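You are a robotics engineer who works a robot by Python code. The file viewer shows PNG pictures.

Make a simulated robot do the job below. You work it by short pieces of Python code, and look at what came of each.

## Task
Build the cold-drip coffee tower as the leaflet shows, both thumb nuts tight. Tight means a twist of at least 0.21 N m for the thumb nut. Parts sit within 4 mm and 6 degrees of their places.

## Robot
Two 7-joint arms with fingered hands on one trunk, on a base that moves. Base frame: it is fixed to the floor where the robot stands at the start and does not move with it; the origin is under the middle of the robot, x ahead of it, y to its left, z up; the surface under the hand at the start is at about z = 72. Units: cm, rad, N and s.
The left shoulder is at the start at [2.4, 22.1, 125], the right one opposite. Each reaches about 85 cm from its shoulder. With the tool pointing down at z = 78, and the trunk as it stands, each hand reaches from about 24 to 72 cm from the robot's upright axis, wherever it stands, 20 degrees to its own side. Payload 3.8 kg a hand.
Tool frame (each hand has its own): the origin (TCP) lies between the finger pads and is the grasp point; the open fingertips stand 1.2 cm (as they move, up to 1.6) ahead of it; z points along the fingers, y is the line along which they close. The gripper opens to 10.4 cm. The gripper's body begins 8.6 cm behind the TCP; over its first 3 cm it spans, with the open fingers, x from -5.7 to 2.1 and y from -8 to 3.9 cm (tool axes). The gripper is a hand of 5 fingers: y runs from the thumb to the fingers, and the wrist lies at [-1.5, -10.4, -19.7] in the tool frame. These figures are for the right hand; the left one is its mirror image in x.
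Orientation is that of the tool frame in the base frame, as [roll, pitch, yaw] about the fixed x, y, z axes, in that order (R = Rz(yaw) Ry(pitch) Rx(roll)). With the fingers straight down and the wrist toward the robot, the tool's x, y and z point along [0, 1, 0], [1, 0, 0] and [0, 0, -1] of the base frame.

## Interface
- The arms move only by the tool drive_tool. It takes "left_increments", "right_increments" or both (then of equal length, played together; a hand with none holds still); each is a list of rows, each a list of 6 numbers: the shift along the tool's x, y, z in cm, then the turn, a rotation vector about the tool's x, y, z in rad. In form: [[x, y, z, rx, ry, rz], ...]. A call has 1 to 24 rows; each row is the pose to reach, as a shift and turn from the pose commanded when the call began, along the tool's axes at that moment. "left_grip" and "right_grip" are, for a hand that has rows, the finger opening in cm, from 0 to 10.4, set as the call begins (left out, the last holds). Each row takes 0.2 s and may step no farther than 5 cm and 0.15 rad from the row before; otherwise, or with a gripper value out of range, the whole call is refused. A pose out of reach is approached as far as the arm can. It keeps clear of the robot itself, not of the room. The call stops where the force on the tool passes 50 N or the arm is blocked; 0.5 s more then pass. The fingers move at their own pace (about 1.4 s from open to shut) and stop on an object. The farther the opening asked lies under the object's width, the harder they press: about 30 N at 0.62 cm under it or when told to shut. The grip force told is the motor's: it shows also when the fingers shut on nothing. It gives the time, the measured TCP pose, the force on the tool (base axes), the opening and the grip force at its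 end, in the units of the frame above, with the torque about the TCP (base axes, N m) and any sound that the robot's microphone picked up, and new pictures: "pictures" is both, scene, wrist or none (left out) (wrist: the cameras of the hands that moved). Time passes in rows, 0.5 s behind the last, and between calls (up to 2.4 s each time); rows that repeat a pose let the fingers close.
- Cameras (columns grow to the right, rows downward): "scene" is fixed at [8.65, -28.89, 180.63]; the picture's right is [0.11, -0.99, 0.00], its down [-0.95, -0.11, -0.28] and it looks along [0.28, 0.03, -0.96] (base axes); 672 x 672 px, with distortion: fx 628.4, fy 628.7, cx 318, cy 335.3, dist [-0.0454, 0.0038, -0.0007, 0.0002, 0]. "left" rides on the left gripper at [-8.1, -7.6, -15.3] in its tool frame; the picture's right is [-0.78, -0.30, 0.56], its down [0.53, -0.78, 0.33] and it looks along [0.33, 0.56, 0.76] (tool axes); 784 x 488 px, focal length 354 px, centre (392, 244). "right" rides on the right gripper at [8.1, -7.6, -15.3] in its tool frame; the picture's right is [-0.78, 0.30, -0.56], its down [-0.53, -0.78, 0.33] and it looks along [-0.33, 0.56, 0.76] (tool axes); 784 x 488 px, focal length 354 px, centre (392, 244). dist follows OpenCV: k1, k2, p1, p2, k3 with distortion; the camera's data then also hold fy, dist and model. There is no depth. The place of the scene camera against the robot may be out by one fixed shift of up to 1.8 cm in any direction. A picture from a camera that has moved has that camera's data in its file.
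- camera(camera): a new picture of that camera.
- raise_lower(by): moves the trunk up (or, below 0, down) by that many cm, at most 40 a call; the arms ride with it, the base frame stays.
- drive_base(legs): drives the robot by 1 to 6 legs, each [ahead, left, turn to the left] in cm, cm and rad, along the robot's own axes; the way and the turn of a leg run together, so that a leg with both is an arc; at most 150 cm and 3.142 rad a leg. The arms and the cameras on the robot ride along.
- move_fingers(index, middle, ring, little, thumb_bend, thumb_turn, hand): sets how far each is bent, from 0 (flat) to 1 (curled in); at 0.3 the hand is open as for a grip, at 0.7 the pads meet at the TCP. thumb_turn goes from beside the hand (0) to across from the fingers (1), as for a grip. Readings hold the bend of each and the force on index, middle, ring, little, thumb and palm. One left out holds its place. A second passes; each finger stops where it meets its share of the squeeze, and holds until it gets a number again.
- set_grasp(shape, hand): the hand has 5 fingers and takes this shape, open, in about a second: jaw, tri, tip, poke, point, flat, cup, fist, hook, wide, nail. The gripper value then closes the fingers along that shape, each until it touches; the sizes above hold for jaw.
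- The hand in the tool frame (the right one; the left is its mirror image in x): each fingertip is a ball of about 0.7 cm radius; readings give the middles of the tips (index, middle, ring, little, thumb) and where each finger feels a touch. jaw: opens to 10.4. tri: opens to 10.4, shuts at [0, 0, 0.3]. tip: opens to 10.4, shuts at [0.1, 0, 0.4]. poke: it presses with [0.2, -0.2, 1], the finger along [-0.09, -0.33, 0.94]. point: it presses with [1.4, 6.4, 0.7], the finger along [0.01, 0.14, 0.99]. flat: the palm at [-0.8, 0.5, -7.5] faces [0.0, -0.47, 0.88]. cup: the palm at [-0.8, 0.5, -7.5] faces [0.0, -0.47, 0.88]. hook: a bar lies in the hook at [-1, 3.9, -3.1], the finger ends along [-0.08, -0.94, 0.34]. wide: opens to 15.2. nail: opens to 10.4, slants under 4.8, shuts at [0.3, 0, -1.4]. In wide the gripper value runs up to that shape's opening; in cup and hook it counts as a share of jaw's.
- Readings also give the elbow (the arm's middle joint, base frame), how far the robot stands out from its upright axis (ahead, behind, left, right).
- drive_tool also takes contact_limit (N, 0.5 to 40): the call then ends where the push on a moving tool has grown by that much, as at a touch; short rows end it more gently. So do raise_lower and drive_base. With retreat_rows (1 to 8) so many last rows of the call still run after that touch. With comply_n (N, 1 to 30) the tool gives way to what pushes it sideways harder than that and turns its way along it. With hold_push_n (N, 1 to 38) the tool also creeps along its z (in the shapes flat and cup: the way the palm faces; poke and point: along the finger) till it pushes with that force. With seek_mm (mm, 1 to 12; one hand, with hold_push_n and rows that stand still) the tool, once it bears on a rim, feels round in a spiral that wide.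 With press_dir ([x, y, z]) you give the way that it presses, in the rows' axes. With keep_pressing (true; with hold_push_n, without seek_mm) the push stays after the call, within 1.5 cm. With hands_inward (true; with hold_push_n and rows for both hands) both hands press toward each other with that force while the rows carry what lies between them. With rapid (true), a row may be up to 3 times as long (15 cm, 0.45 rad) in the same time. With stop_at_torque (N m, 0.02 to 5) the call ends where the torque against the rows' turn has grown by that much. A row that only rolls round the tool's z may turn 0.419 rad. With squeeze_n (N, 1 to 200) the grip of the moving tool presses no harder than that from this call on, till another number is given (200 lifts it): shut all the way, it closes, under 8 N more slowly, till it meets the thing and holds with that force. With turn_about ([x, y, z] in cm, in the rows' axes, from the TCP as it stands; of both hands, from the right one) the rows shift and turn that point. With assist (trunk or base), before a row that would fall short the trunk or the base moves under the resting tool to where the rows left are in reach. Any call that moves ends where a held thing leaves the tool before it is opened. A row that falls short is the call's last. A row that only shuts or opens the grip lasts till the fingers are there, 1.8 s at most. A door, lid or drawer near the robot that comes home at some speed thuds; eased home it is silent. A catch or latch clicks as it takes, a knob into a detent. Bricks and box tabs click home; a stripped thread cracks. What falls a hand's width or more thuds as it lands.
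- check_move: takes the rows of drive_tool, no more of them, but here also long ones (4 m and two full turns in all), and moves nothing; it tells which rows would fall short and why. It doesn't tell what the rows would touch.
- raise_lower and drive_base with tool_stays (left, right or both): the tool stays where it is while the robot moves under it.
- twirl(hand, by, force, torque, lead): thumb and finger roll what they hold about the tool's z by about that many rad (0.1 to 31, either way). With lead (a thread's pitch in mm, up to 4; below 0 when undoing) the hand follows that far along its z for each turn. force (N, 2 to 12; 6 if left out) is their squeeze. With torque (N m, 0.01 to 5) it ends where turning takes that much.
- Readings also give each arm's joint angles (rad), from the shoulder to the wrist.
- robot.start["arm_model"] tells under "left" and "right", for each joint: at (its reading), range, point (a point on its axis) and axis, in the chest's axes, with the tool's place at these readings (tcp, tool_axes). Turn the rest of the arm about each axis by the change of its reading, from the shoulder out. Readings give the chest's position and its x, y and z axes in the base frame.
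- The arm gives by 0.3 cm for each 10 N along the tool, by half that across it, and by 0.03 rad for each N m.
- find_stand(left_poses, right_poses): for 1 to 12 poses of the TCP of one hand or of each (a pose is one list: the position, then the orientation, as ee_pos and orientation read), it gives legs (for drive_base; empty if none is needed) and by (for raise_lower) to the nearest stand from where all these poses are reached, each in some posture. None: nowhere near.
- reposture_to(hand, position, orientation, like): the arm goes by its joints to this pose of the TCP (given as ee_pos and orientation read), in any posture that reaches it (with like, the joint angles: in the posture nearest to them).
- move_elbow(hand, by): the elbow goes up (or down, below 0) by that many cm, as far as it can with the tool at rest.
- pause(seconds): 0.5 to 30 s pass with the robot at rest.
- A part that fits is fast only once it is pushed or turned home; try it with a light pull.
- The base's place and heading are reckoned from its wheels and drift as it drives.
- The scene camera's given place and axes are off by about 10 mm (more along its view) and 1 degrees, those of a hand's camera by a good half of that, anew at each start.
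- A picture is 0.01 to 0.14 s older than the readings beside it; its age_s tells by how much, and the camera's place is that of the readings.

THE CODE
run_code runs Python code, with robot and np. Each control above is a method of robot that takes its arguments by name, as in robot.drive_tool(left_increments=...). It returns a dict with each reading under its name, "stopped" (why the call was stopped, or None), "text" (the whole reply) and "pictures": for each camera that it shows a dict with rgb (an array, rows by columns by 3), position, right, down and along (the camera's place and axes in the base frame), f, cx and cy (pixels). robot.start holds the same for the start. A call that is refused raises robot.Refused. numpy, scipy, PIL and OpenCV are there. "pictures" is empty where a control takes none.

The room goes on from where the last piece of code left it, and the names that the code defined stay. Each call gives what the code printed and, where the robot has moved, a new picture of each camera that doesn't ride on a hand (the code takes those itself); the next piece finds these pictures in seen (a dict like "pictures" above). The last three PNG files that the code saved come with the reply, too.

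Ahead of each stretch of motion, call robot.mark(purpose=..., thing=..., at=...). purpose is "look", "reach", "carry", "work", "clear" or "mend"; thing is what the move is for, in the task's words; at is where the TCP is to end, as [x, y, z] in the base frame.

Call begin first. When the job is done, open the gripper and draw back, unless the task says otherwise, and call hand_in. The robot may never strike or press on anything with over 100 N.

Request:
begin()

```text
The code runs in /workdir/runs/start0.
time: 0.0
left_ee_pos: [50.0, -4.19, 106.95]
left_orientation: [3.142, 0.002, 1.571]
left_wrist_force: [-0.7, 0.2, 0.4]
left_moment: [0.02, 0.03, -0.01]
left_opening: 10.36
left_gripper_force: 0.1
left_shape: jaw
left_bend: [0.3, 0.3, 0.3, 0.3, 0.3, 0.97]
left_finger forces: [0.0, 0.1, 0.1, 0.0, 0.0, 0.0]
left_fingertips: [[-0.57, 5.82, 0.23], [1.1, 5.86, 0.36], [2.83, 5.95, 0.02], [4.31, 5.69, -1.94], [-0.02, -5.93, 0.29]]
left_joint angles: [0.963, 0.059, -0.836, 1.73, 0.248, -1.861, 0.883]
left_elbow: [26.77, 21.69, 108.7]
right_ee_pos: [30.37, -37.89, 99.95]
right_orientation: [-3.141, -0.001, 1.57]
right_wrist_force: [-0.7, 0.5, 0.0]
right_moment: [-0.03, 0.01, 0.01]
right_opening: 10.39
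right_gripper_force: 0.0
right_shape: jaw
right_bend: [0.3, 0.3, 0.3, 0.3, 0.3, 0.97]
right_finger forces: [0.0, 0.1, 0.0, 0.1, 0.0, 0.1]
right_fingertips: [[0.62, 5.82, 0.32], [-1.08, 5.95, 0.4], [-2.83, 5.96, 0.01], [-4.27, 5.76, -1.89], [-0.03, -5.88, 0.2]]
right_joint angles: [-0.483, 0.494, 0.77, 2.51, 0.887, -1.525, 0.019]
right_elbow: [-8.04, -37.84, 102.69]
trunk travel left (down, up): [-32.3, 13.4]
robot x, y, heading: [-0.06, -0.14, 0.003]
stands out: [57.7, 31.6, 29.5, 44.3]
chest position: [-1.6, -0.03, 125.17]
chest axes: [[0.9988, 0.0, -0.0487], [0.0, 1.0, 0.0001], [0.0487, -0.0001, 0.9988]]
at 0 s; pictures: scene
```

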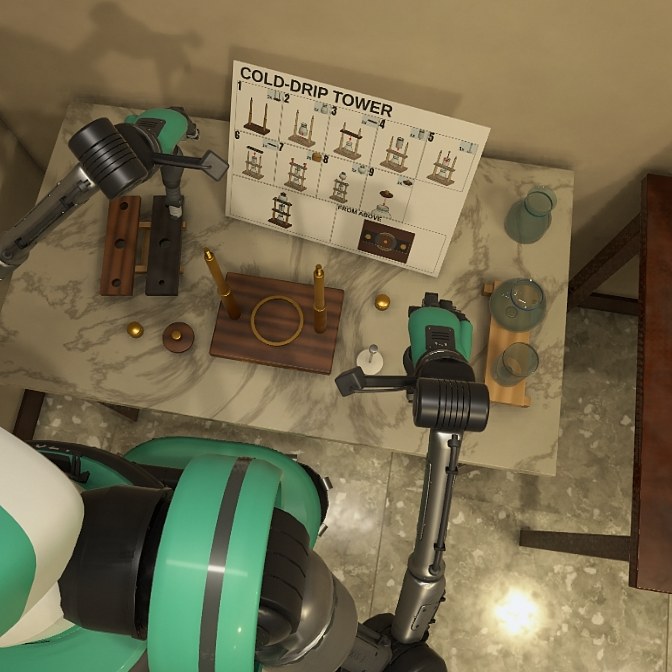

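```python
from PIL import Image
import cv2, json
print(robot.start.keys())
print(robot.start['arm_model'])
P={}
for c in ['scene','left','right']:
    r=robot.camera(camera=c)
    P[c]=r['pictures'][c]
    print(c,{k:v for k,v in P[c].items() if k!='rgb'})
def crop(p,box,s,name):
    im=Image.fromarray(p['rgb'] if isinstance(p,dict) else p).crop(box)
    im=im.resize((int(im.width*s),int(im.height*s)),Image.LANCZOS); im.save(name)
crop(P['scene'],(215,50,500,290),4.5,'a.png')
crop(P['left'],(0,0,784,488),1.5,'b.png')
crop(P['right'],(0,0,784,488),1.5,'c.png')
```

```text
dict_keys(['stopped', 'text', 'time', 'left_ee_pos', 'left_orientation', 'left_wrist_force', 'left_moment', 'left_opening', 'left_gripper_force', 'left_shape', 'left_bend', 'left_finger forces', 'left_fingertips', 'left_joint angles', 'left_elbow', 'right_ee_pos', 'right_orientation', 'right_wrist_force', 'right_moment', 'right_opening', 'right_gripper_force', 'right_shape', 'right_bend', 'right_finger forces', 'right_fingertips', 'right_joint angles', 'right_elbow', 'trunk travel left (down, up)', 'robot x, y, heading', 'stands out', 'chest position', 'chest axes', 'pictures', 'arm_model'])
{'left': {'at': [0.96307, 0.05952, -0.83619, 1.72892, 0.24819, -1.86035, 0.88366], 'range': [[-1.15192, 2.96706], [-0.40143, 2.56563], [-2.56563, 2.56563], [0.03491, 2.51327], [-2.86234, 2.86234], [-2.00713, 2.00713], [-3.00197, 3.00197]], 'point': [[3.98, 15.22, 0.02], [3.98, 22.12, 0.02], [11.16, 22.64, -4.97], [29.15, 21.66, -15.06], [34.73, 13.72, -10.1], [41.08, -2.8, 3.47], [44.6, -2.8, -0.76]], 'axis': [[0.0, -1.0, 0.0001], [0.5709, 0.0001, 0.821], [-0.8196, -0.0594, 0.5699], [-0.3909, -0.6692, -0.632], [-0.2846, 0.7408, -0.6084], [-0.594, -0.6344, -0.4947], [-0.6399, 0.0, 0.7684]], 'slides': [False, False, False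, False, False, False, False], 'tcp': [52.47, -4.3, -15.72], 'tool_axes': [[-0.0001, 1.0, 0.0], [0.9988, 0.0001, 0.0486], [0.0486, 0.0, -0.9988]]}, 'right': {'at': [-0.48328, 0.49393, 0.77039, 2.50909, 0.88593, -1.52577, 0.01972], 'range': [[-1.15192, 2.96706], [-0.40143, 2.56563], [-2.56563, 2.56563], [0.03491, 2.51327], [-2.86234, 2.86234], [-2.00713, 2.00713], [-3.00197, 3.00197]], 'point': [[3.98, -15.2, 0.03], [3.98, -22.1, 0.03], [0.4, -26.25, -6.8], [-5.63, -37.76, -22.86], [3.89, -39.84, -17.98], [21.65, -39.4, -4.49], [25.17, -39.4, -8.72]], 'axis': [[0.0, -1.0, 0.0001], [-0.8855, 0.0, 0.4645], [-0.409, -0.4742, -0.7797], [-0.4587, -0.6318, 0.6249], [0.7963, 0.0199, 0.6046], [0.0152, -0.9998, 0.0128], [0.64, -0.0001, -0.7683]], 'slides': [False, False, False, False, False, False, False], 'tcp': [33.05, -37.9, -23.68], 'tool_axes': [[0.0, 1.0, -0.0001], [0.9988, 0.0001, 0.0488], [0.0488, -0.0001, -0.9988]]}}
scene {'position': array([  8.65, -28.89, 180.63]), 'right': array([ 0.1147, -0.9934,  0.    ]), 'down': array([-0.9538, -0.1102, -0.2794]), 'along': array([ 0.2775,  0.0321, -0.9602]), 'f': 628.4, 'cx': 318.0, 'cy': 335.3, 'fy': 628.7, 'dist': array([-0.0454,  0.0038, -0.0007,  0.0002,  0.    ]), 'model': 'radial', 'age_s': 0.027}
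left {'position': array([ 42.48, -12.58, 122.08]), 'right': array([-0.2964, -0.7758, -0.5571]), 'down': array([-0.777 ,  0.5351, -0.3317]), 'along': array([ 0.5554,  0.3346, -0.7613]), 'f': 353.8, 'cx': 392.0, 'cy': 244.0, 'age_s': 0.027}
right {'position': array([ 22.71, -29.86, 115.12]), 'right': array([ 0.2974, -0.7765,  0.5555]), 'down': array([-0.7767, -0.5351, -0.3322]), 'along': array([ 0.5552, -0.3326, -0.7622]), 'f': 353.8, 'cx': 392.0, 'cy': 244.0, 'age_s': 0.04}
at 0 s; pictures: a.png, b.png, c.png
```

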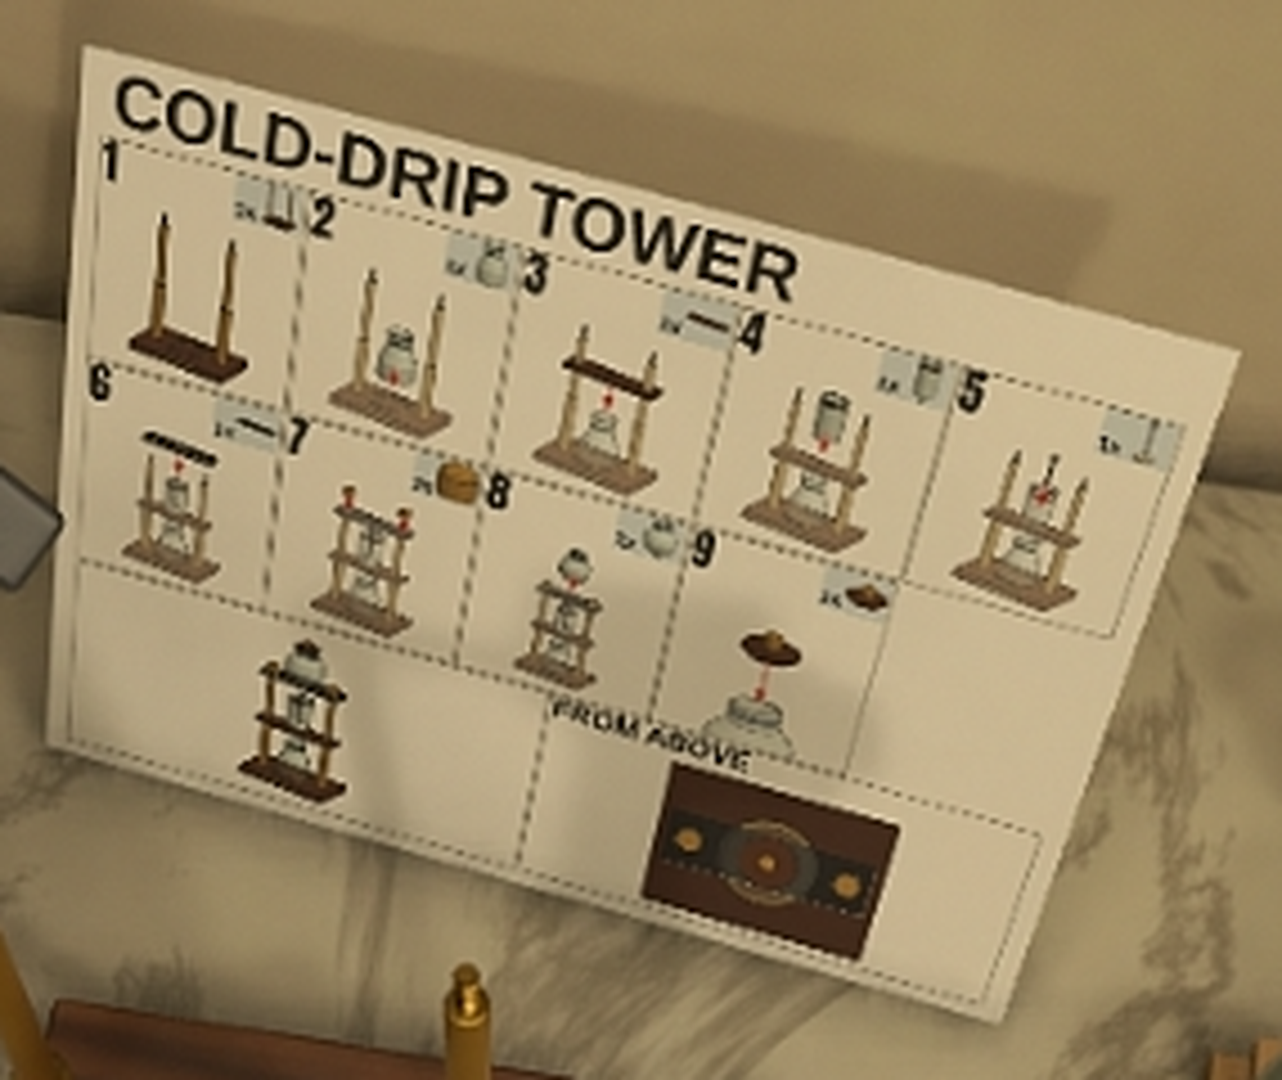

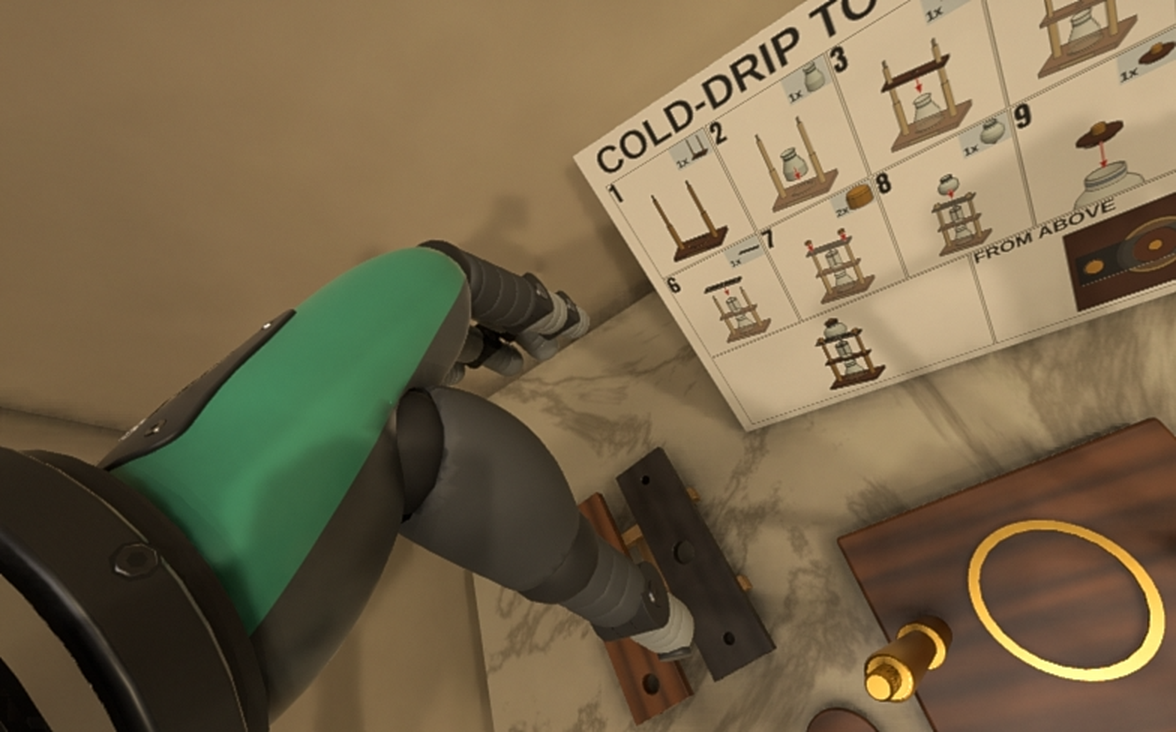

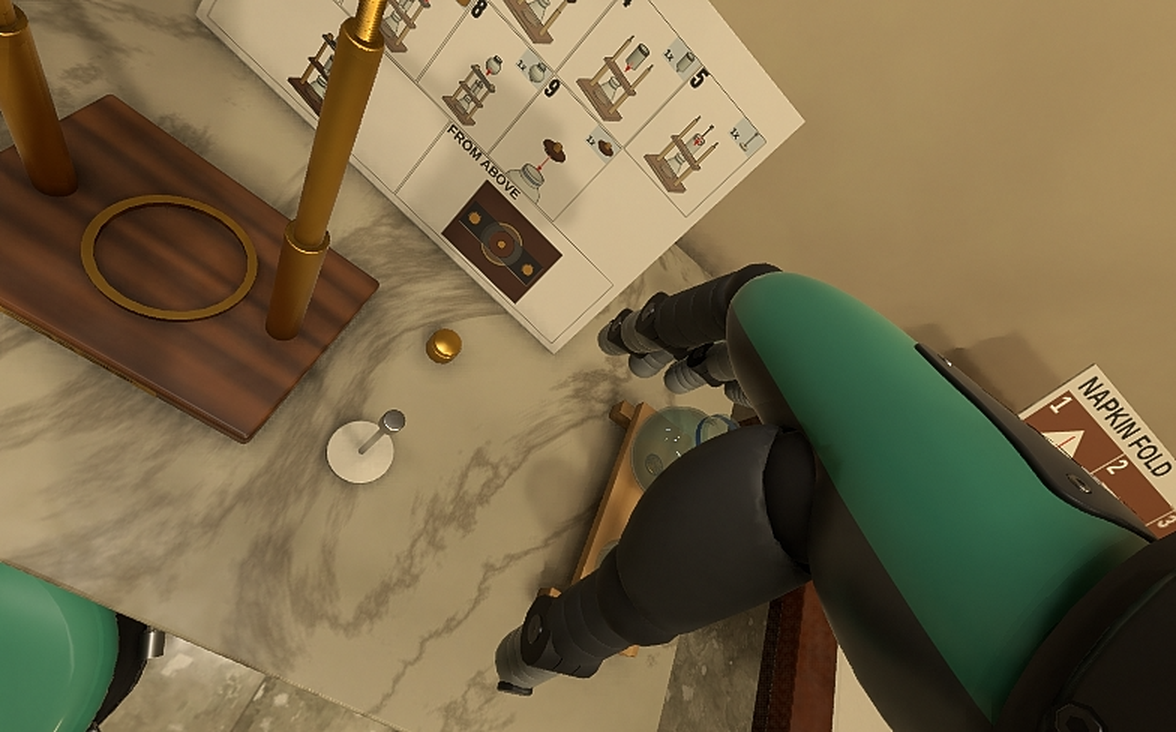

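```python
crop(P['scene'],(455,165,585,425),5,'a.png')
crop(P['scene'],(85,170,405,390),4.2,'b.png')
crop(P['left'],(380,0,784,300),3.6,'c.png')
```

```text
at 0 s; pictures: a.png, b.png, c.png
```

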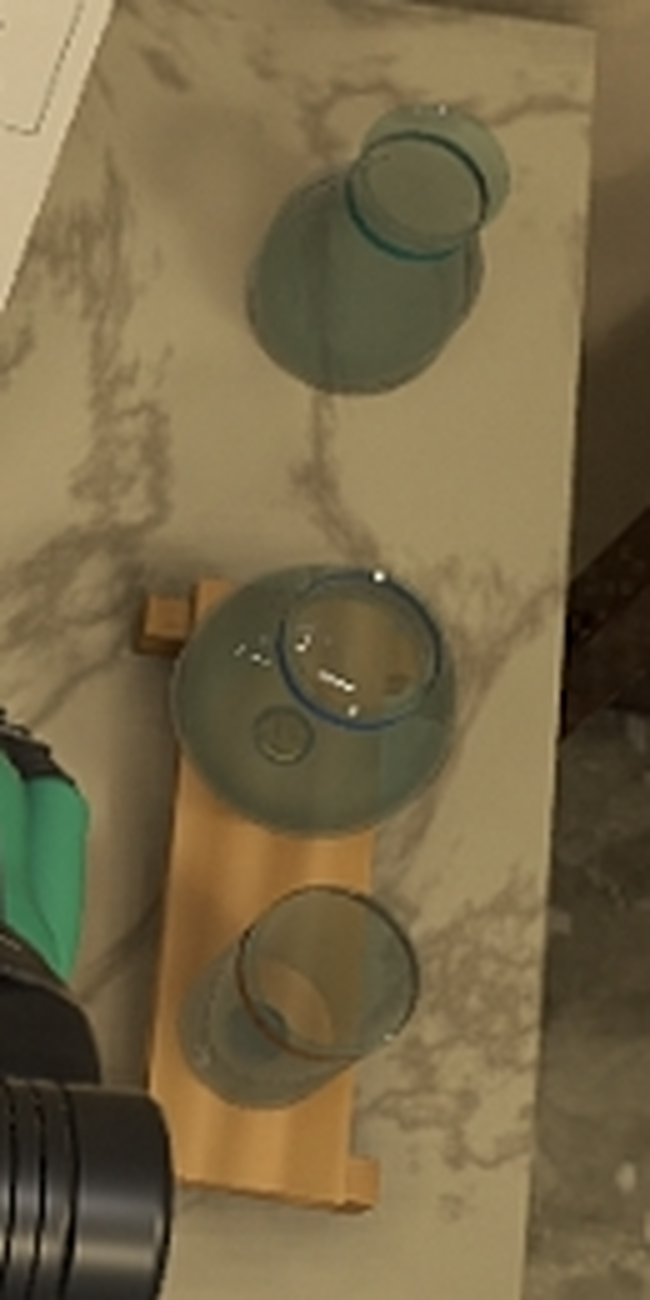

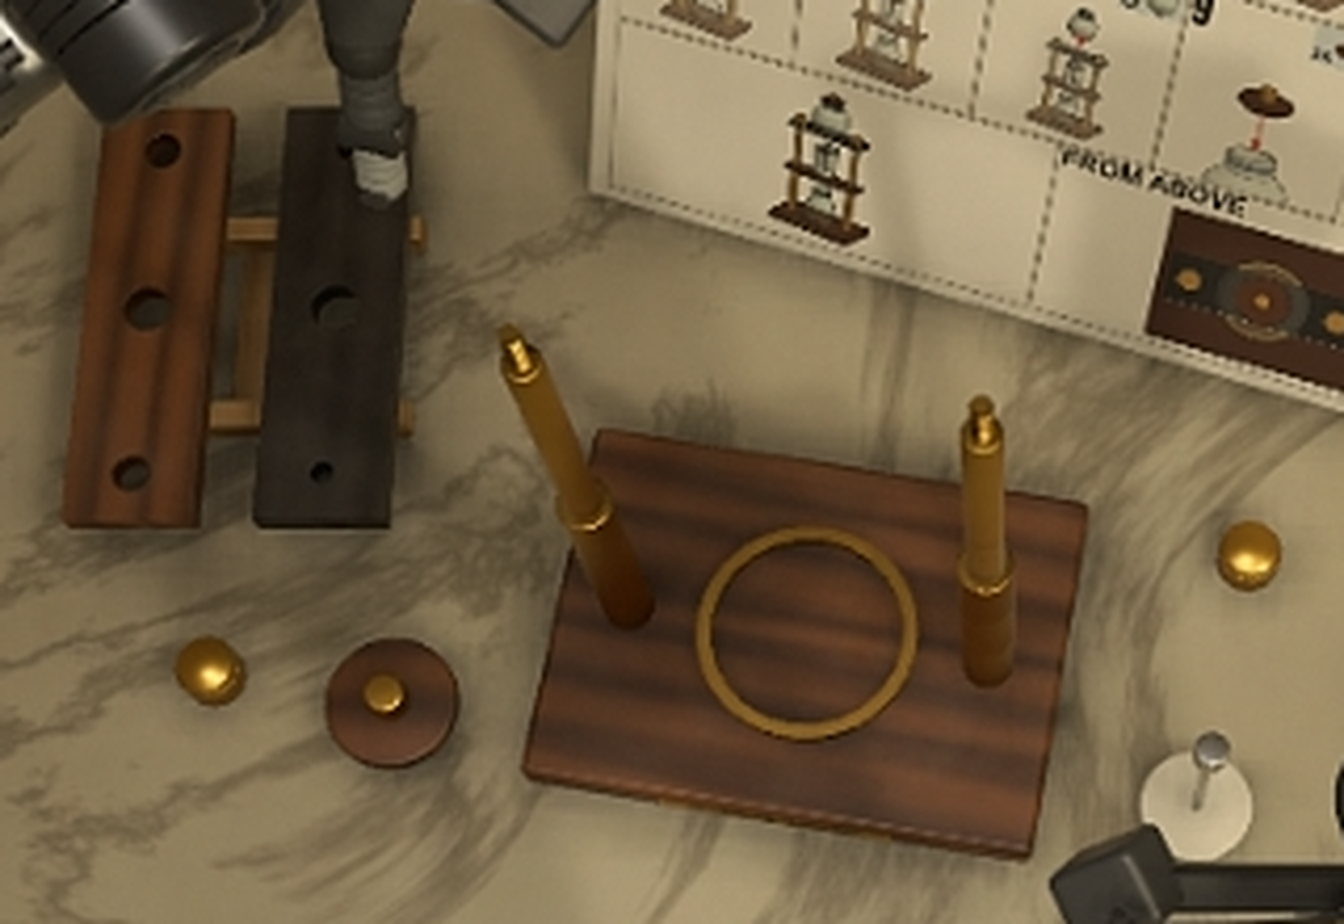

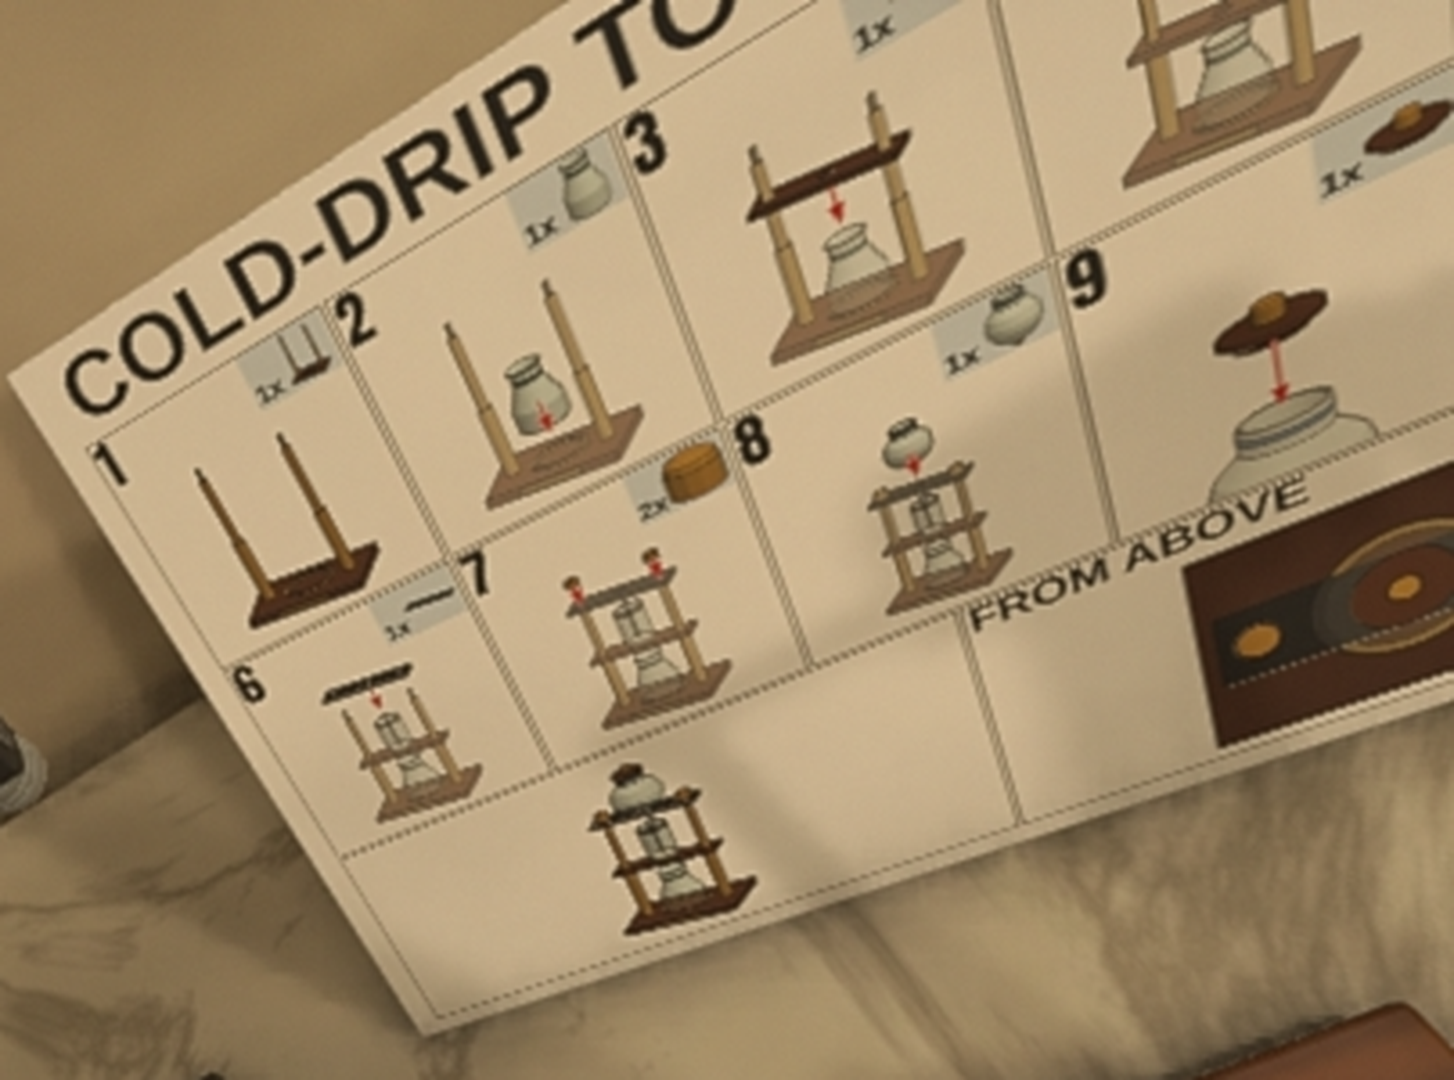

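```python
from PIL import ImageDraw
def gcrop(p,box,s,name,step=10,pts=None):
    im=Image.fromarray(p['rgb'] if isinstance(p,dict) else p).crop(box)
    im=im.resize((int(im.width*s),int(im.height*s)),Image.BICUBIC)
    d=ImageDraw.Draw(im)
    for x in range((box[0]//step+1)*step,box[2],step):
        X=(x+0.5-box[0])*s
        d.line([(X,0),(X,8)],fill=(255,255,255)); d.text((X+2,8),str(x),fill=(255,255,0))
    for y in range((box[1]//step+1)*step,box[3],step):
        Y=(y+0.5-box[1])*s
        d.line([(0,Y),(8,Y)],fill=(255,255,255)); d.text((10,Y-5),str(y),fill=(255,255,0))
    if pts is not None:
        for q in pts:
            X=(q[0]+0.5-box[0])*s;Y=(q[1]+0.5-box[1])*s
            d.ellipse([X-1.5,Y-1.5,X+1.5,Y+1.5],fill=(255,0,0))
    im.save(name)
crop(P['right'],(0,0,320,340),4,'a.png')
crop(P['left'],(380,260,784,488),4,'b.png')
crop(P['right'],(250,0,550,240),5,'c.png')
```

```text
at 0 s; pictures: a.png, b.png, c.png
```

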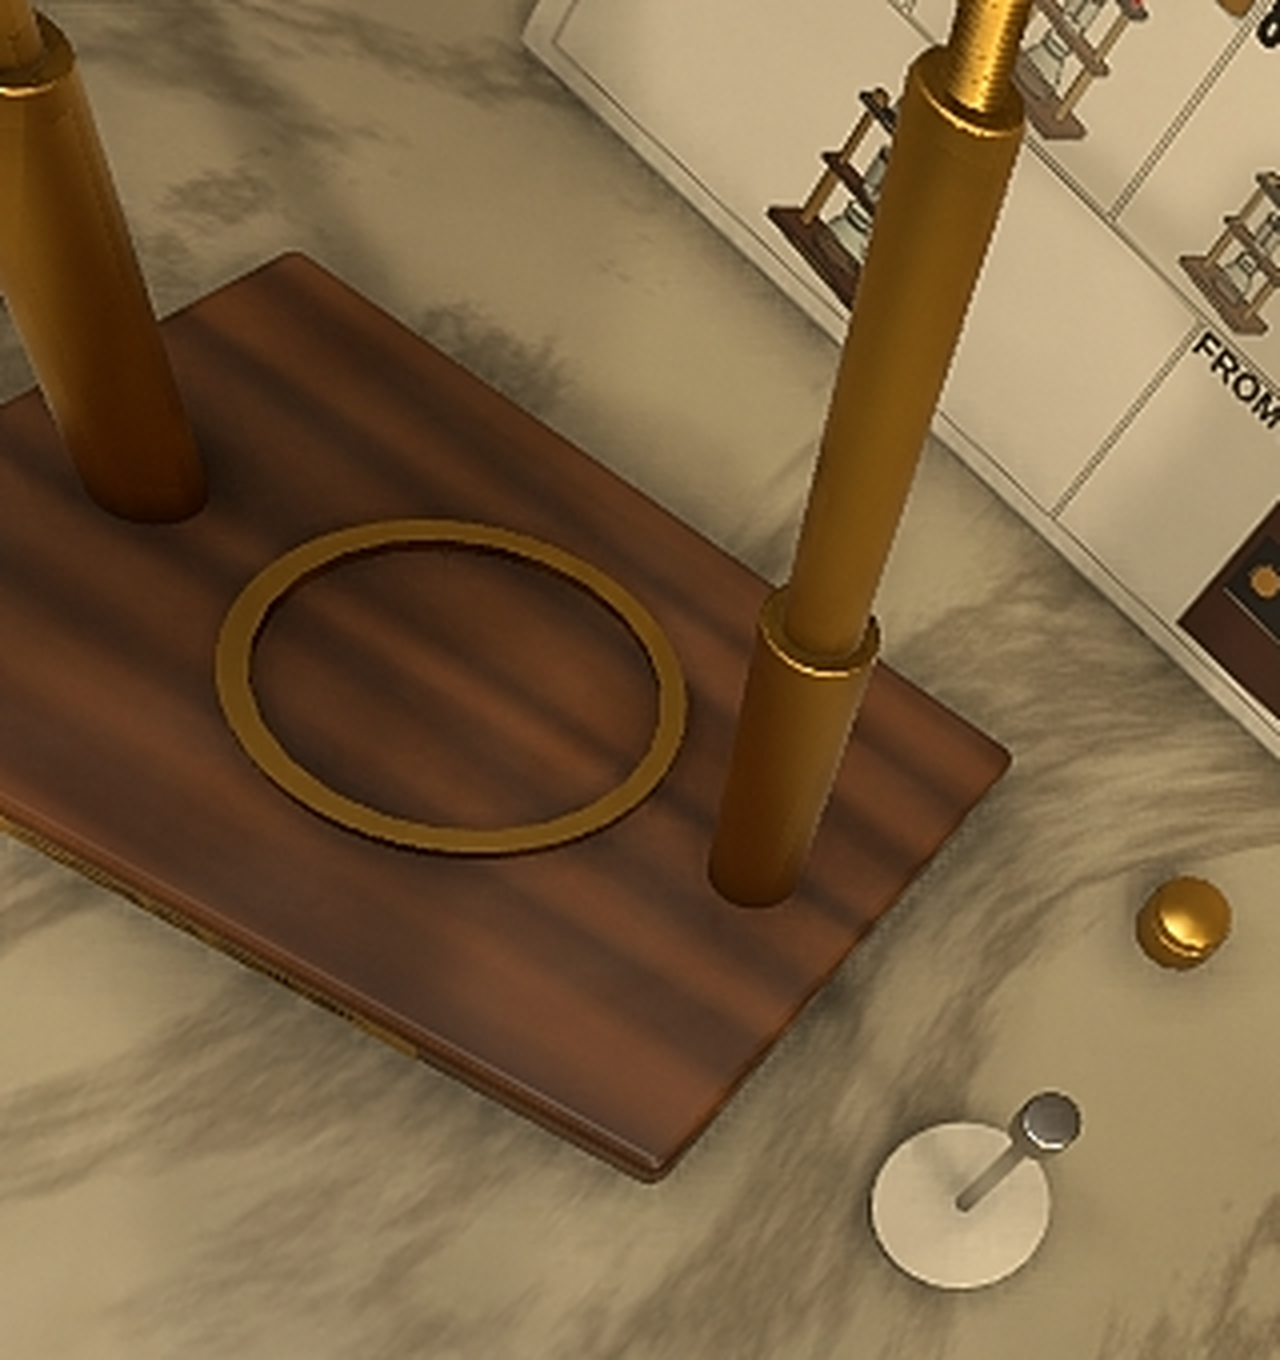

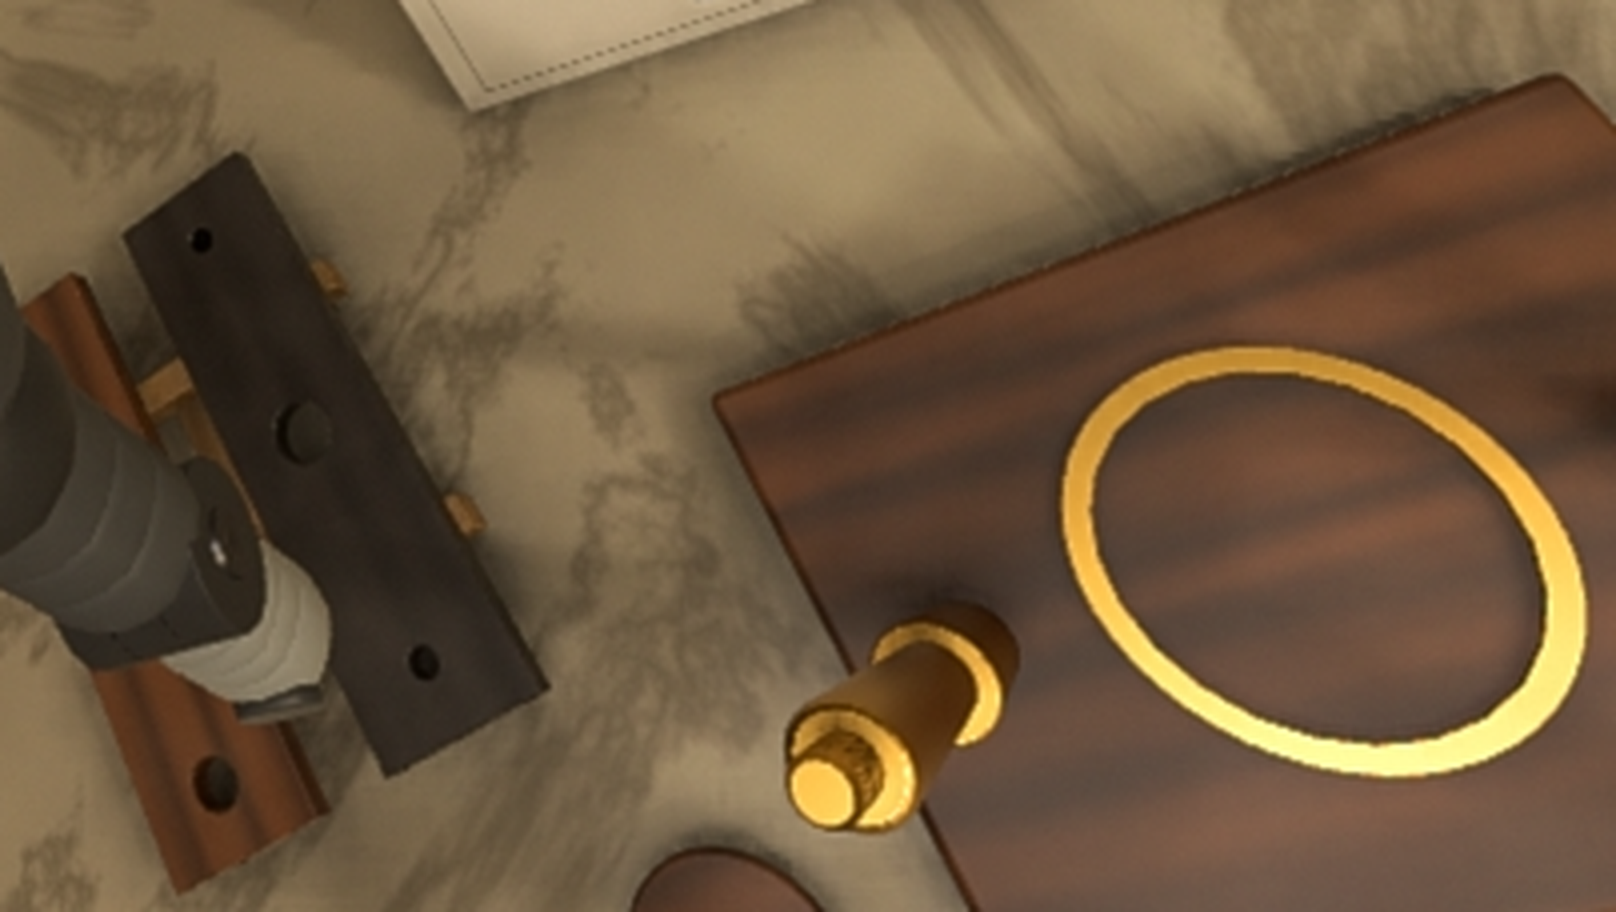

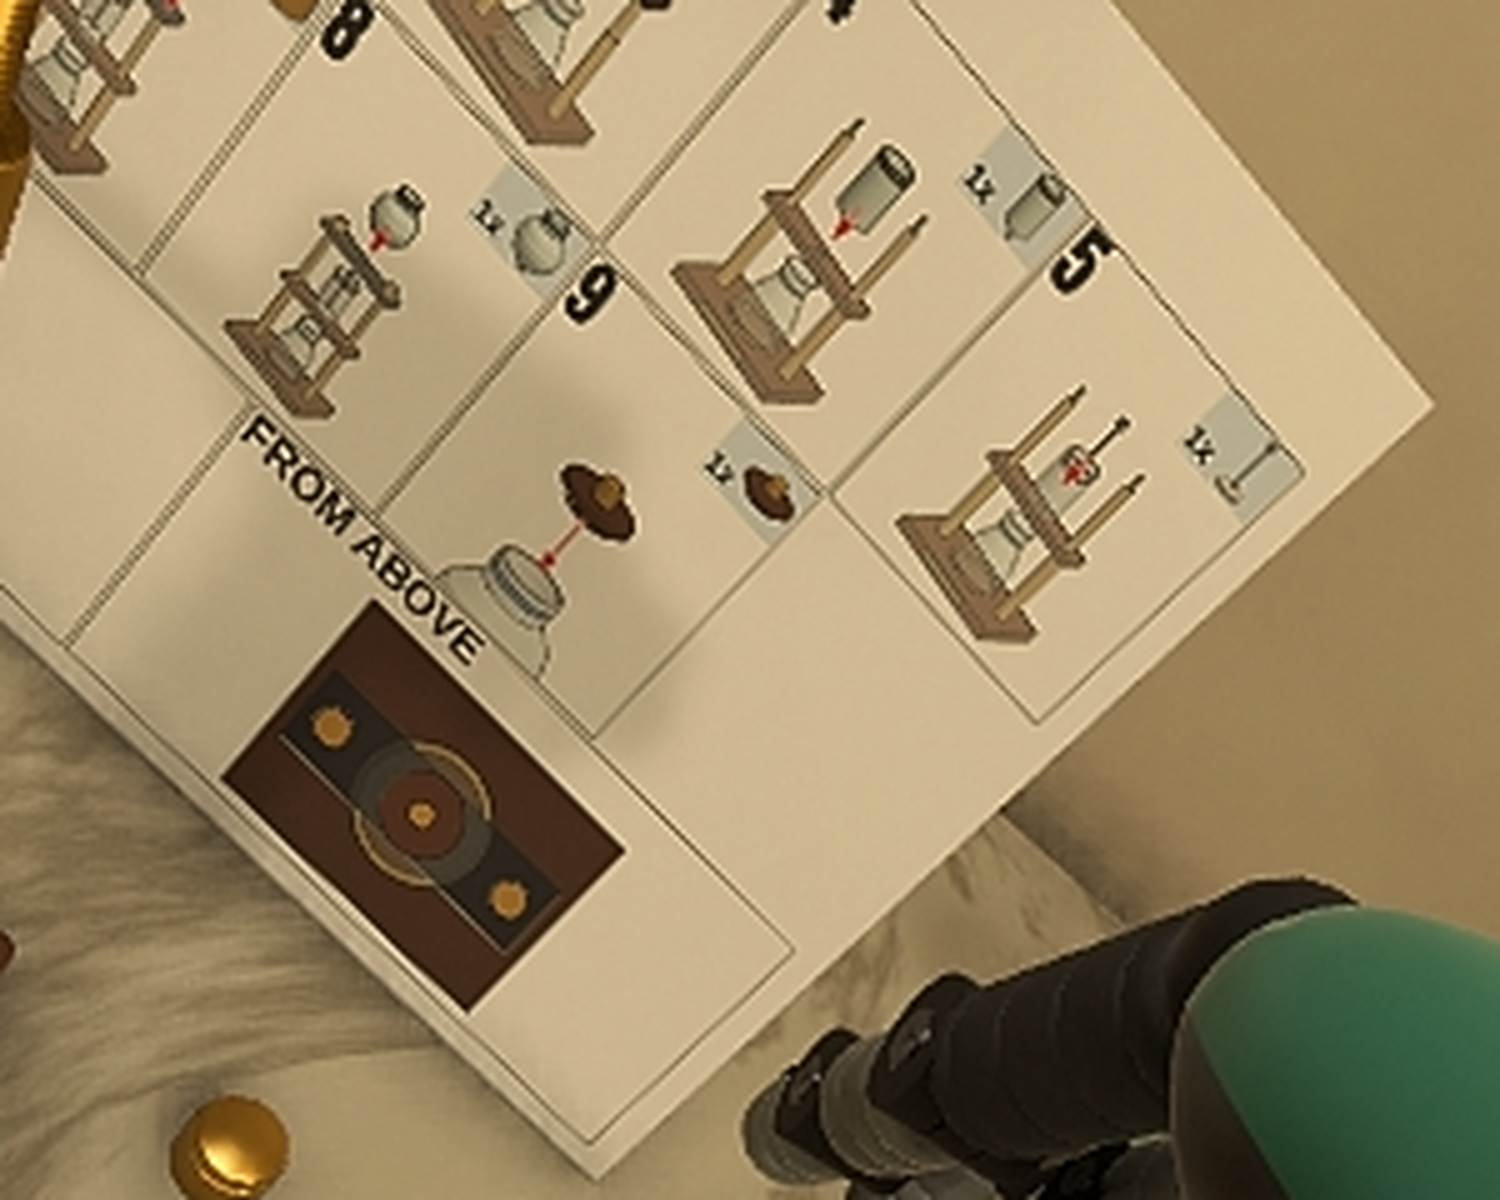

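```python
from scipy.spatial.transform import Rotation as Rot
from scipy.optimize import least_squares
np.set_printoptions(precision=3,suppress=True,linewidth=150)
def camRt(p):
    R=np.array([p['right'],p['down'],p['along']],float).T
    U,_,V=np.linalg.svd(R); return U@V,np.array(p['position'],float)
def proj(p,X,Rt=None):
    R,t=Rt if Rt is not None else camRt(p)
    X=np.atleast_2d(X); c=(X-t)@R
    x=c[:,0]/c[:,2];y=c[:,1]/c[:,2]
    if 'dist' in p:
        k1,k2,p1,p2,k3=p['dist']; r2=x*x+y*y; k=1+k1*r2+k2*r2*r2+k3*r2**3
        x,y=x*k+2*p1*x*y+p2*(r2+2*x*x),y*k+p1*(r2+2*y*y)+2*p2*x*y
    return np.stack([p['f']*x+p['cx'],p.get('fy',p['f'])*y+p['cy']],1)
def ray(p,uv,Rt=None):
    R,t=Rt if Rt is not None else camRt(p)
    x=(uv[0]-p['cx'])/p['f'];y=(uv[1]-p['cy'])/p.get('fy',p['f'])
    if 'dist' in p:
        K=np.eye(3); x,y=cv2.undistortPoints(np.array([[[x,y]]],float),K,np.array(p['dist'],float))[0,0]
    d=R@np.array([x,y,1.]); return t,d/np.linalg.norm(d)
def onz(p,uv,z,Rt=None):
    t,d=ray(p,uv,Rt); return t+d*(z-t[2])/d[2]
def tri(rays):
    A=np.zeros((3,3));b=np.zeros(3)
    for t,d in rays:
        M=np.eye(3)-np.outer(d,d);A+=M;b+=M@t
    X=np.linalg.solve(A,b)
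    return X,[round(float(np.linalg.norm(np.cross(X-t,d))),2) for t,d in rays]
def cv(xy,box,s): return (box[0]+xy[0]/s,box[1]+xy[1]/s)
sA=lambda x,y:cv((x,y),(215,50),4.5); sB=lambda x,y:cv((x,y),(85,170),4.2); sG=lambda x,y:cv((x,y),(455,165),5)
lB=lambda x,y:cv((x,y),(380,260),4); lC=lambda x,y:cv((x,y),(380,0),3.6)
rA=lambda x,y:cv((x,y),(0,0),4); rC=lambda x,y:cv((x,y),(250,0),5); rF=lambda x,y:cv((x,y),(0,0),1.5)
C={
'baseFL':dict(scene=sB(600,428),left=lB(711,398),right=rA(295,249)),
'baseFR':dict(scene=sB(1090,504),left=lB(1562,70),right=rA(1016,760)),
'baseNR':dict(scene=sB(1030,848),right=rA(658,1168)),
'ring':dict(scene=sB(807,633),left=lB(1312,548),right=rA(455,675)),
'leafBL':dict(scene=sA(49,745),left=lB(472,110),right=rA(523,40)),
'leafBR':dict(scene=sA(1000,1022),right=rC(597,1180)),
'leafTR':dict(scene=sA(1241,352),right=rC(1435,405)),
'leafTL':dict(scene=sA(85,45),left=lC(8,375)),
'nutL_pic':dict(scene=sA(688,839),left=lC(1257,640),right=rC(332,726)),
'lid_pic':dict(scene=sA(767,862),left=lC(1405,587),right=rC(421,814)),
'nutR_pic':dict(scene=sA(846,885),right=rC(508,900)),
'nutR':dict(scene=sB(1249,552),right=rA(1190,912)),
'filtknob':dict(scene=sB(1212,748),right=rA(1052,1118)),
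'filtdisc':dict(scene=sB(1197,805),right=rA(961,1204)),
'postLtop':dict(scene=sB(509,334),left=lB(822,792)),
'postLsh2':dict(scene=sB(521,364),left=lB(851,767)),
'postLsh1':dict(scene=sB(584,505),left=lB(936,682),right=rA(14,54)),
'postRsh2':dict(scene=sB(982,432),right=rA(967,88)),
'postRsh1':dict(scene=sB(986,570),right=rA(820,629)),
'blkN':dict(scene=sB(321,471),left=lB(424,662)),
'blkM':dict(scene=sB(335,305),left=lB(303,432)),
'brnN':dict(scene=sB(130,472),left=lB(215,784)),
'blkNL':dict(scene=sB(254,522),left=lB(386,778)),
'blkFL':dict(scene=sB(288,108),left=lB(123,236)),
}
for k,o in C.items():
    X,e=tri([ray(P[c],uv) for c,uv in o.items()]); print(k,X,e)
```

```text
baseFL [48.974 -6.734 74.547] [1.06, 0.45, 1.01]
baseFR [ 48.396 -28.301  73.013] [0.91, 0.09, 0.87]
baseNR [ 27.077 -28.41   97.958] [0.54, 0.54]
ring [ 40.613 -16.915  75.186] [1.06, 0.36, 1.15]
leafBL [60.833 -4.341 73.164] [1.0, 0.41, 0.97]
leafBR [ 55.634 -46.316  67.864] [0.32, 0.32]
leafTR [ 68.27  -48.121  98.24 ] [0.43, 0.43]
leafTL [75.946 -7.374 98.338] [0.37, 0.37]
nutL_pic [ 58.361 -31.534  75.727] [0.78, 0.13, 0.83]
lid_pic [ 57.743 -34.865  75.629] [0.73, 0.19, 0.79]
nutR_pic [ 58.588 -38.441  73.44 ] [0.59, 0.59]
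nutR [ 49.316 -35.815  68.223] [0.68, 0.68]
filtknob [ 40.794 -35.389  65.628] [0.46, 0.46]
filtdisc [ 48.397 -37.431  24.973] [0.3, 0.3]
postLtop [ 41.369  -9.471 102.729] [0.46, 0.46]
postLsh2 [ 41.369  -9.455 100.264] [0.45, 0.45]
postLsh1 [41.113 -9.301 87.022] [0.84, 0.38, 0.78]
postRsh2 [ 40.181 -24.486 100.541] [0.93, 0.93]
postRsh1 [ 39.633 -24.778  88.082] [0.92, 0.92]
blkN [45.686  4.057 75.959] [0.55, 0.55]
blkM [52.725  4.319 77.529] [0.51, 0.51]
brnN [44.671 11.924 76.482] [0.54, 0.54]
blkNL [43.249  6.619 75.708] [0.63, 0.63]
blkFL [60.125  6.669 80.832] [0.34, 0.34]
at 0 s; pictures: none, as the robot has not moved
```

```python
IM={'s0':dict(P['scene'],cam='scene'),'l0':dict(P['left'],cam='left'),'r0':dict(P['right'],cam='right')}
OBS={k:{ {'scene':'s0','left':'l0','right':'r0'}[c]:uv for c,uv in o.items()} for k,o in C.items()}
del OBS['ring']
CAL={'scene':np.zeros(6),'left':np.zeros(6),'right':np.zeros(6)}
def RT(p,cal=None):
    c=(cal or CAL)[p['cam']]; R,t=camRt(p)
    return R@Rot.from_rotvec(c[3:]).as_matrix(), t+R@c[:3]
def pj(p,X): return proj(p,X,RT(p))
def ry(p,uv): return ray(p,uv,RT(p))
def oz(p,uv,z): return onz(p,uv,z,RT(p))
# table-plane orthophotos for matching
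def ortho(p,z,xr=(20,72),yr=(-72,28),res=0.08):
    xs=np.arange(xr[1],xr[0],-res);ys=np.arange(yr[1],yr[0],-res)
    Y,X=np.meshgrid(ys,xs); W=np.stack([X.ravel(),Y.ravel(),np.full(X.size,z)],1)
    R,t=RT(p); front=((W-t)@R)[:,2]>1
    uv=pj(p,W)-0.5; uv[~front]=-10
    uv=np.clip(uv,-10,2000).astype(np.float32).reshape(*X.shape,2)
    return cv2.remap(p['rgb'],uv[...,0],uv[...,1],cv2.INTER_CUBIC),uv+0.5
for k,n in zip(['s0','l0','r0'],'abc'):
    Image.fromarray(ortho(IM[k],72)[0]).save(n+'.png')
```

```text
at 0 s; pictures: a.png, b.png, c.png
```

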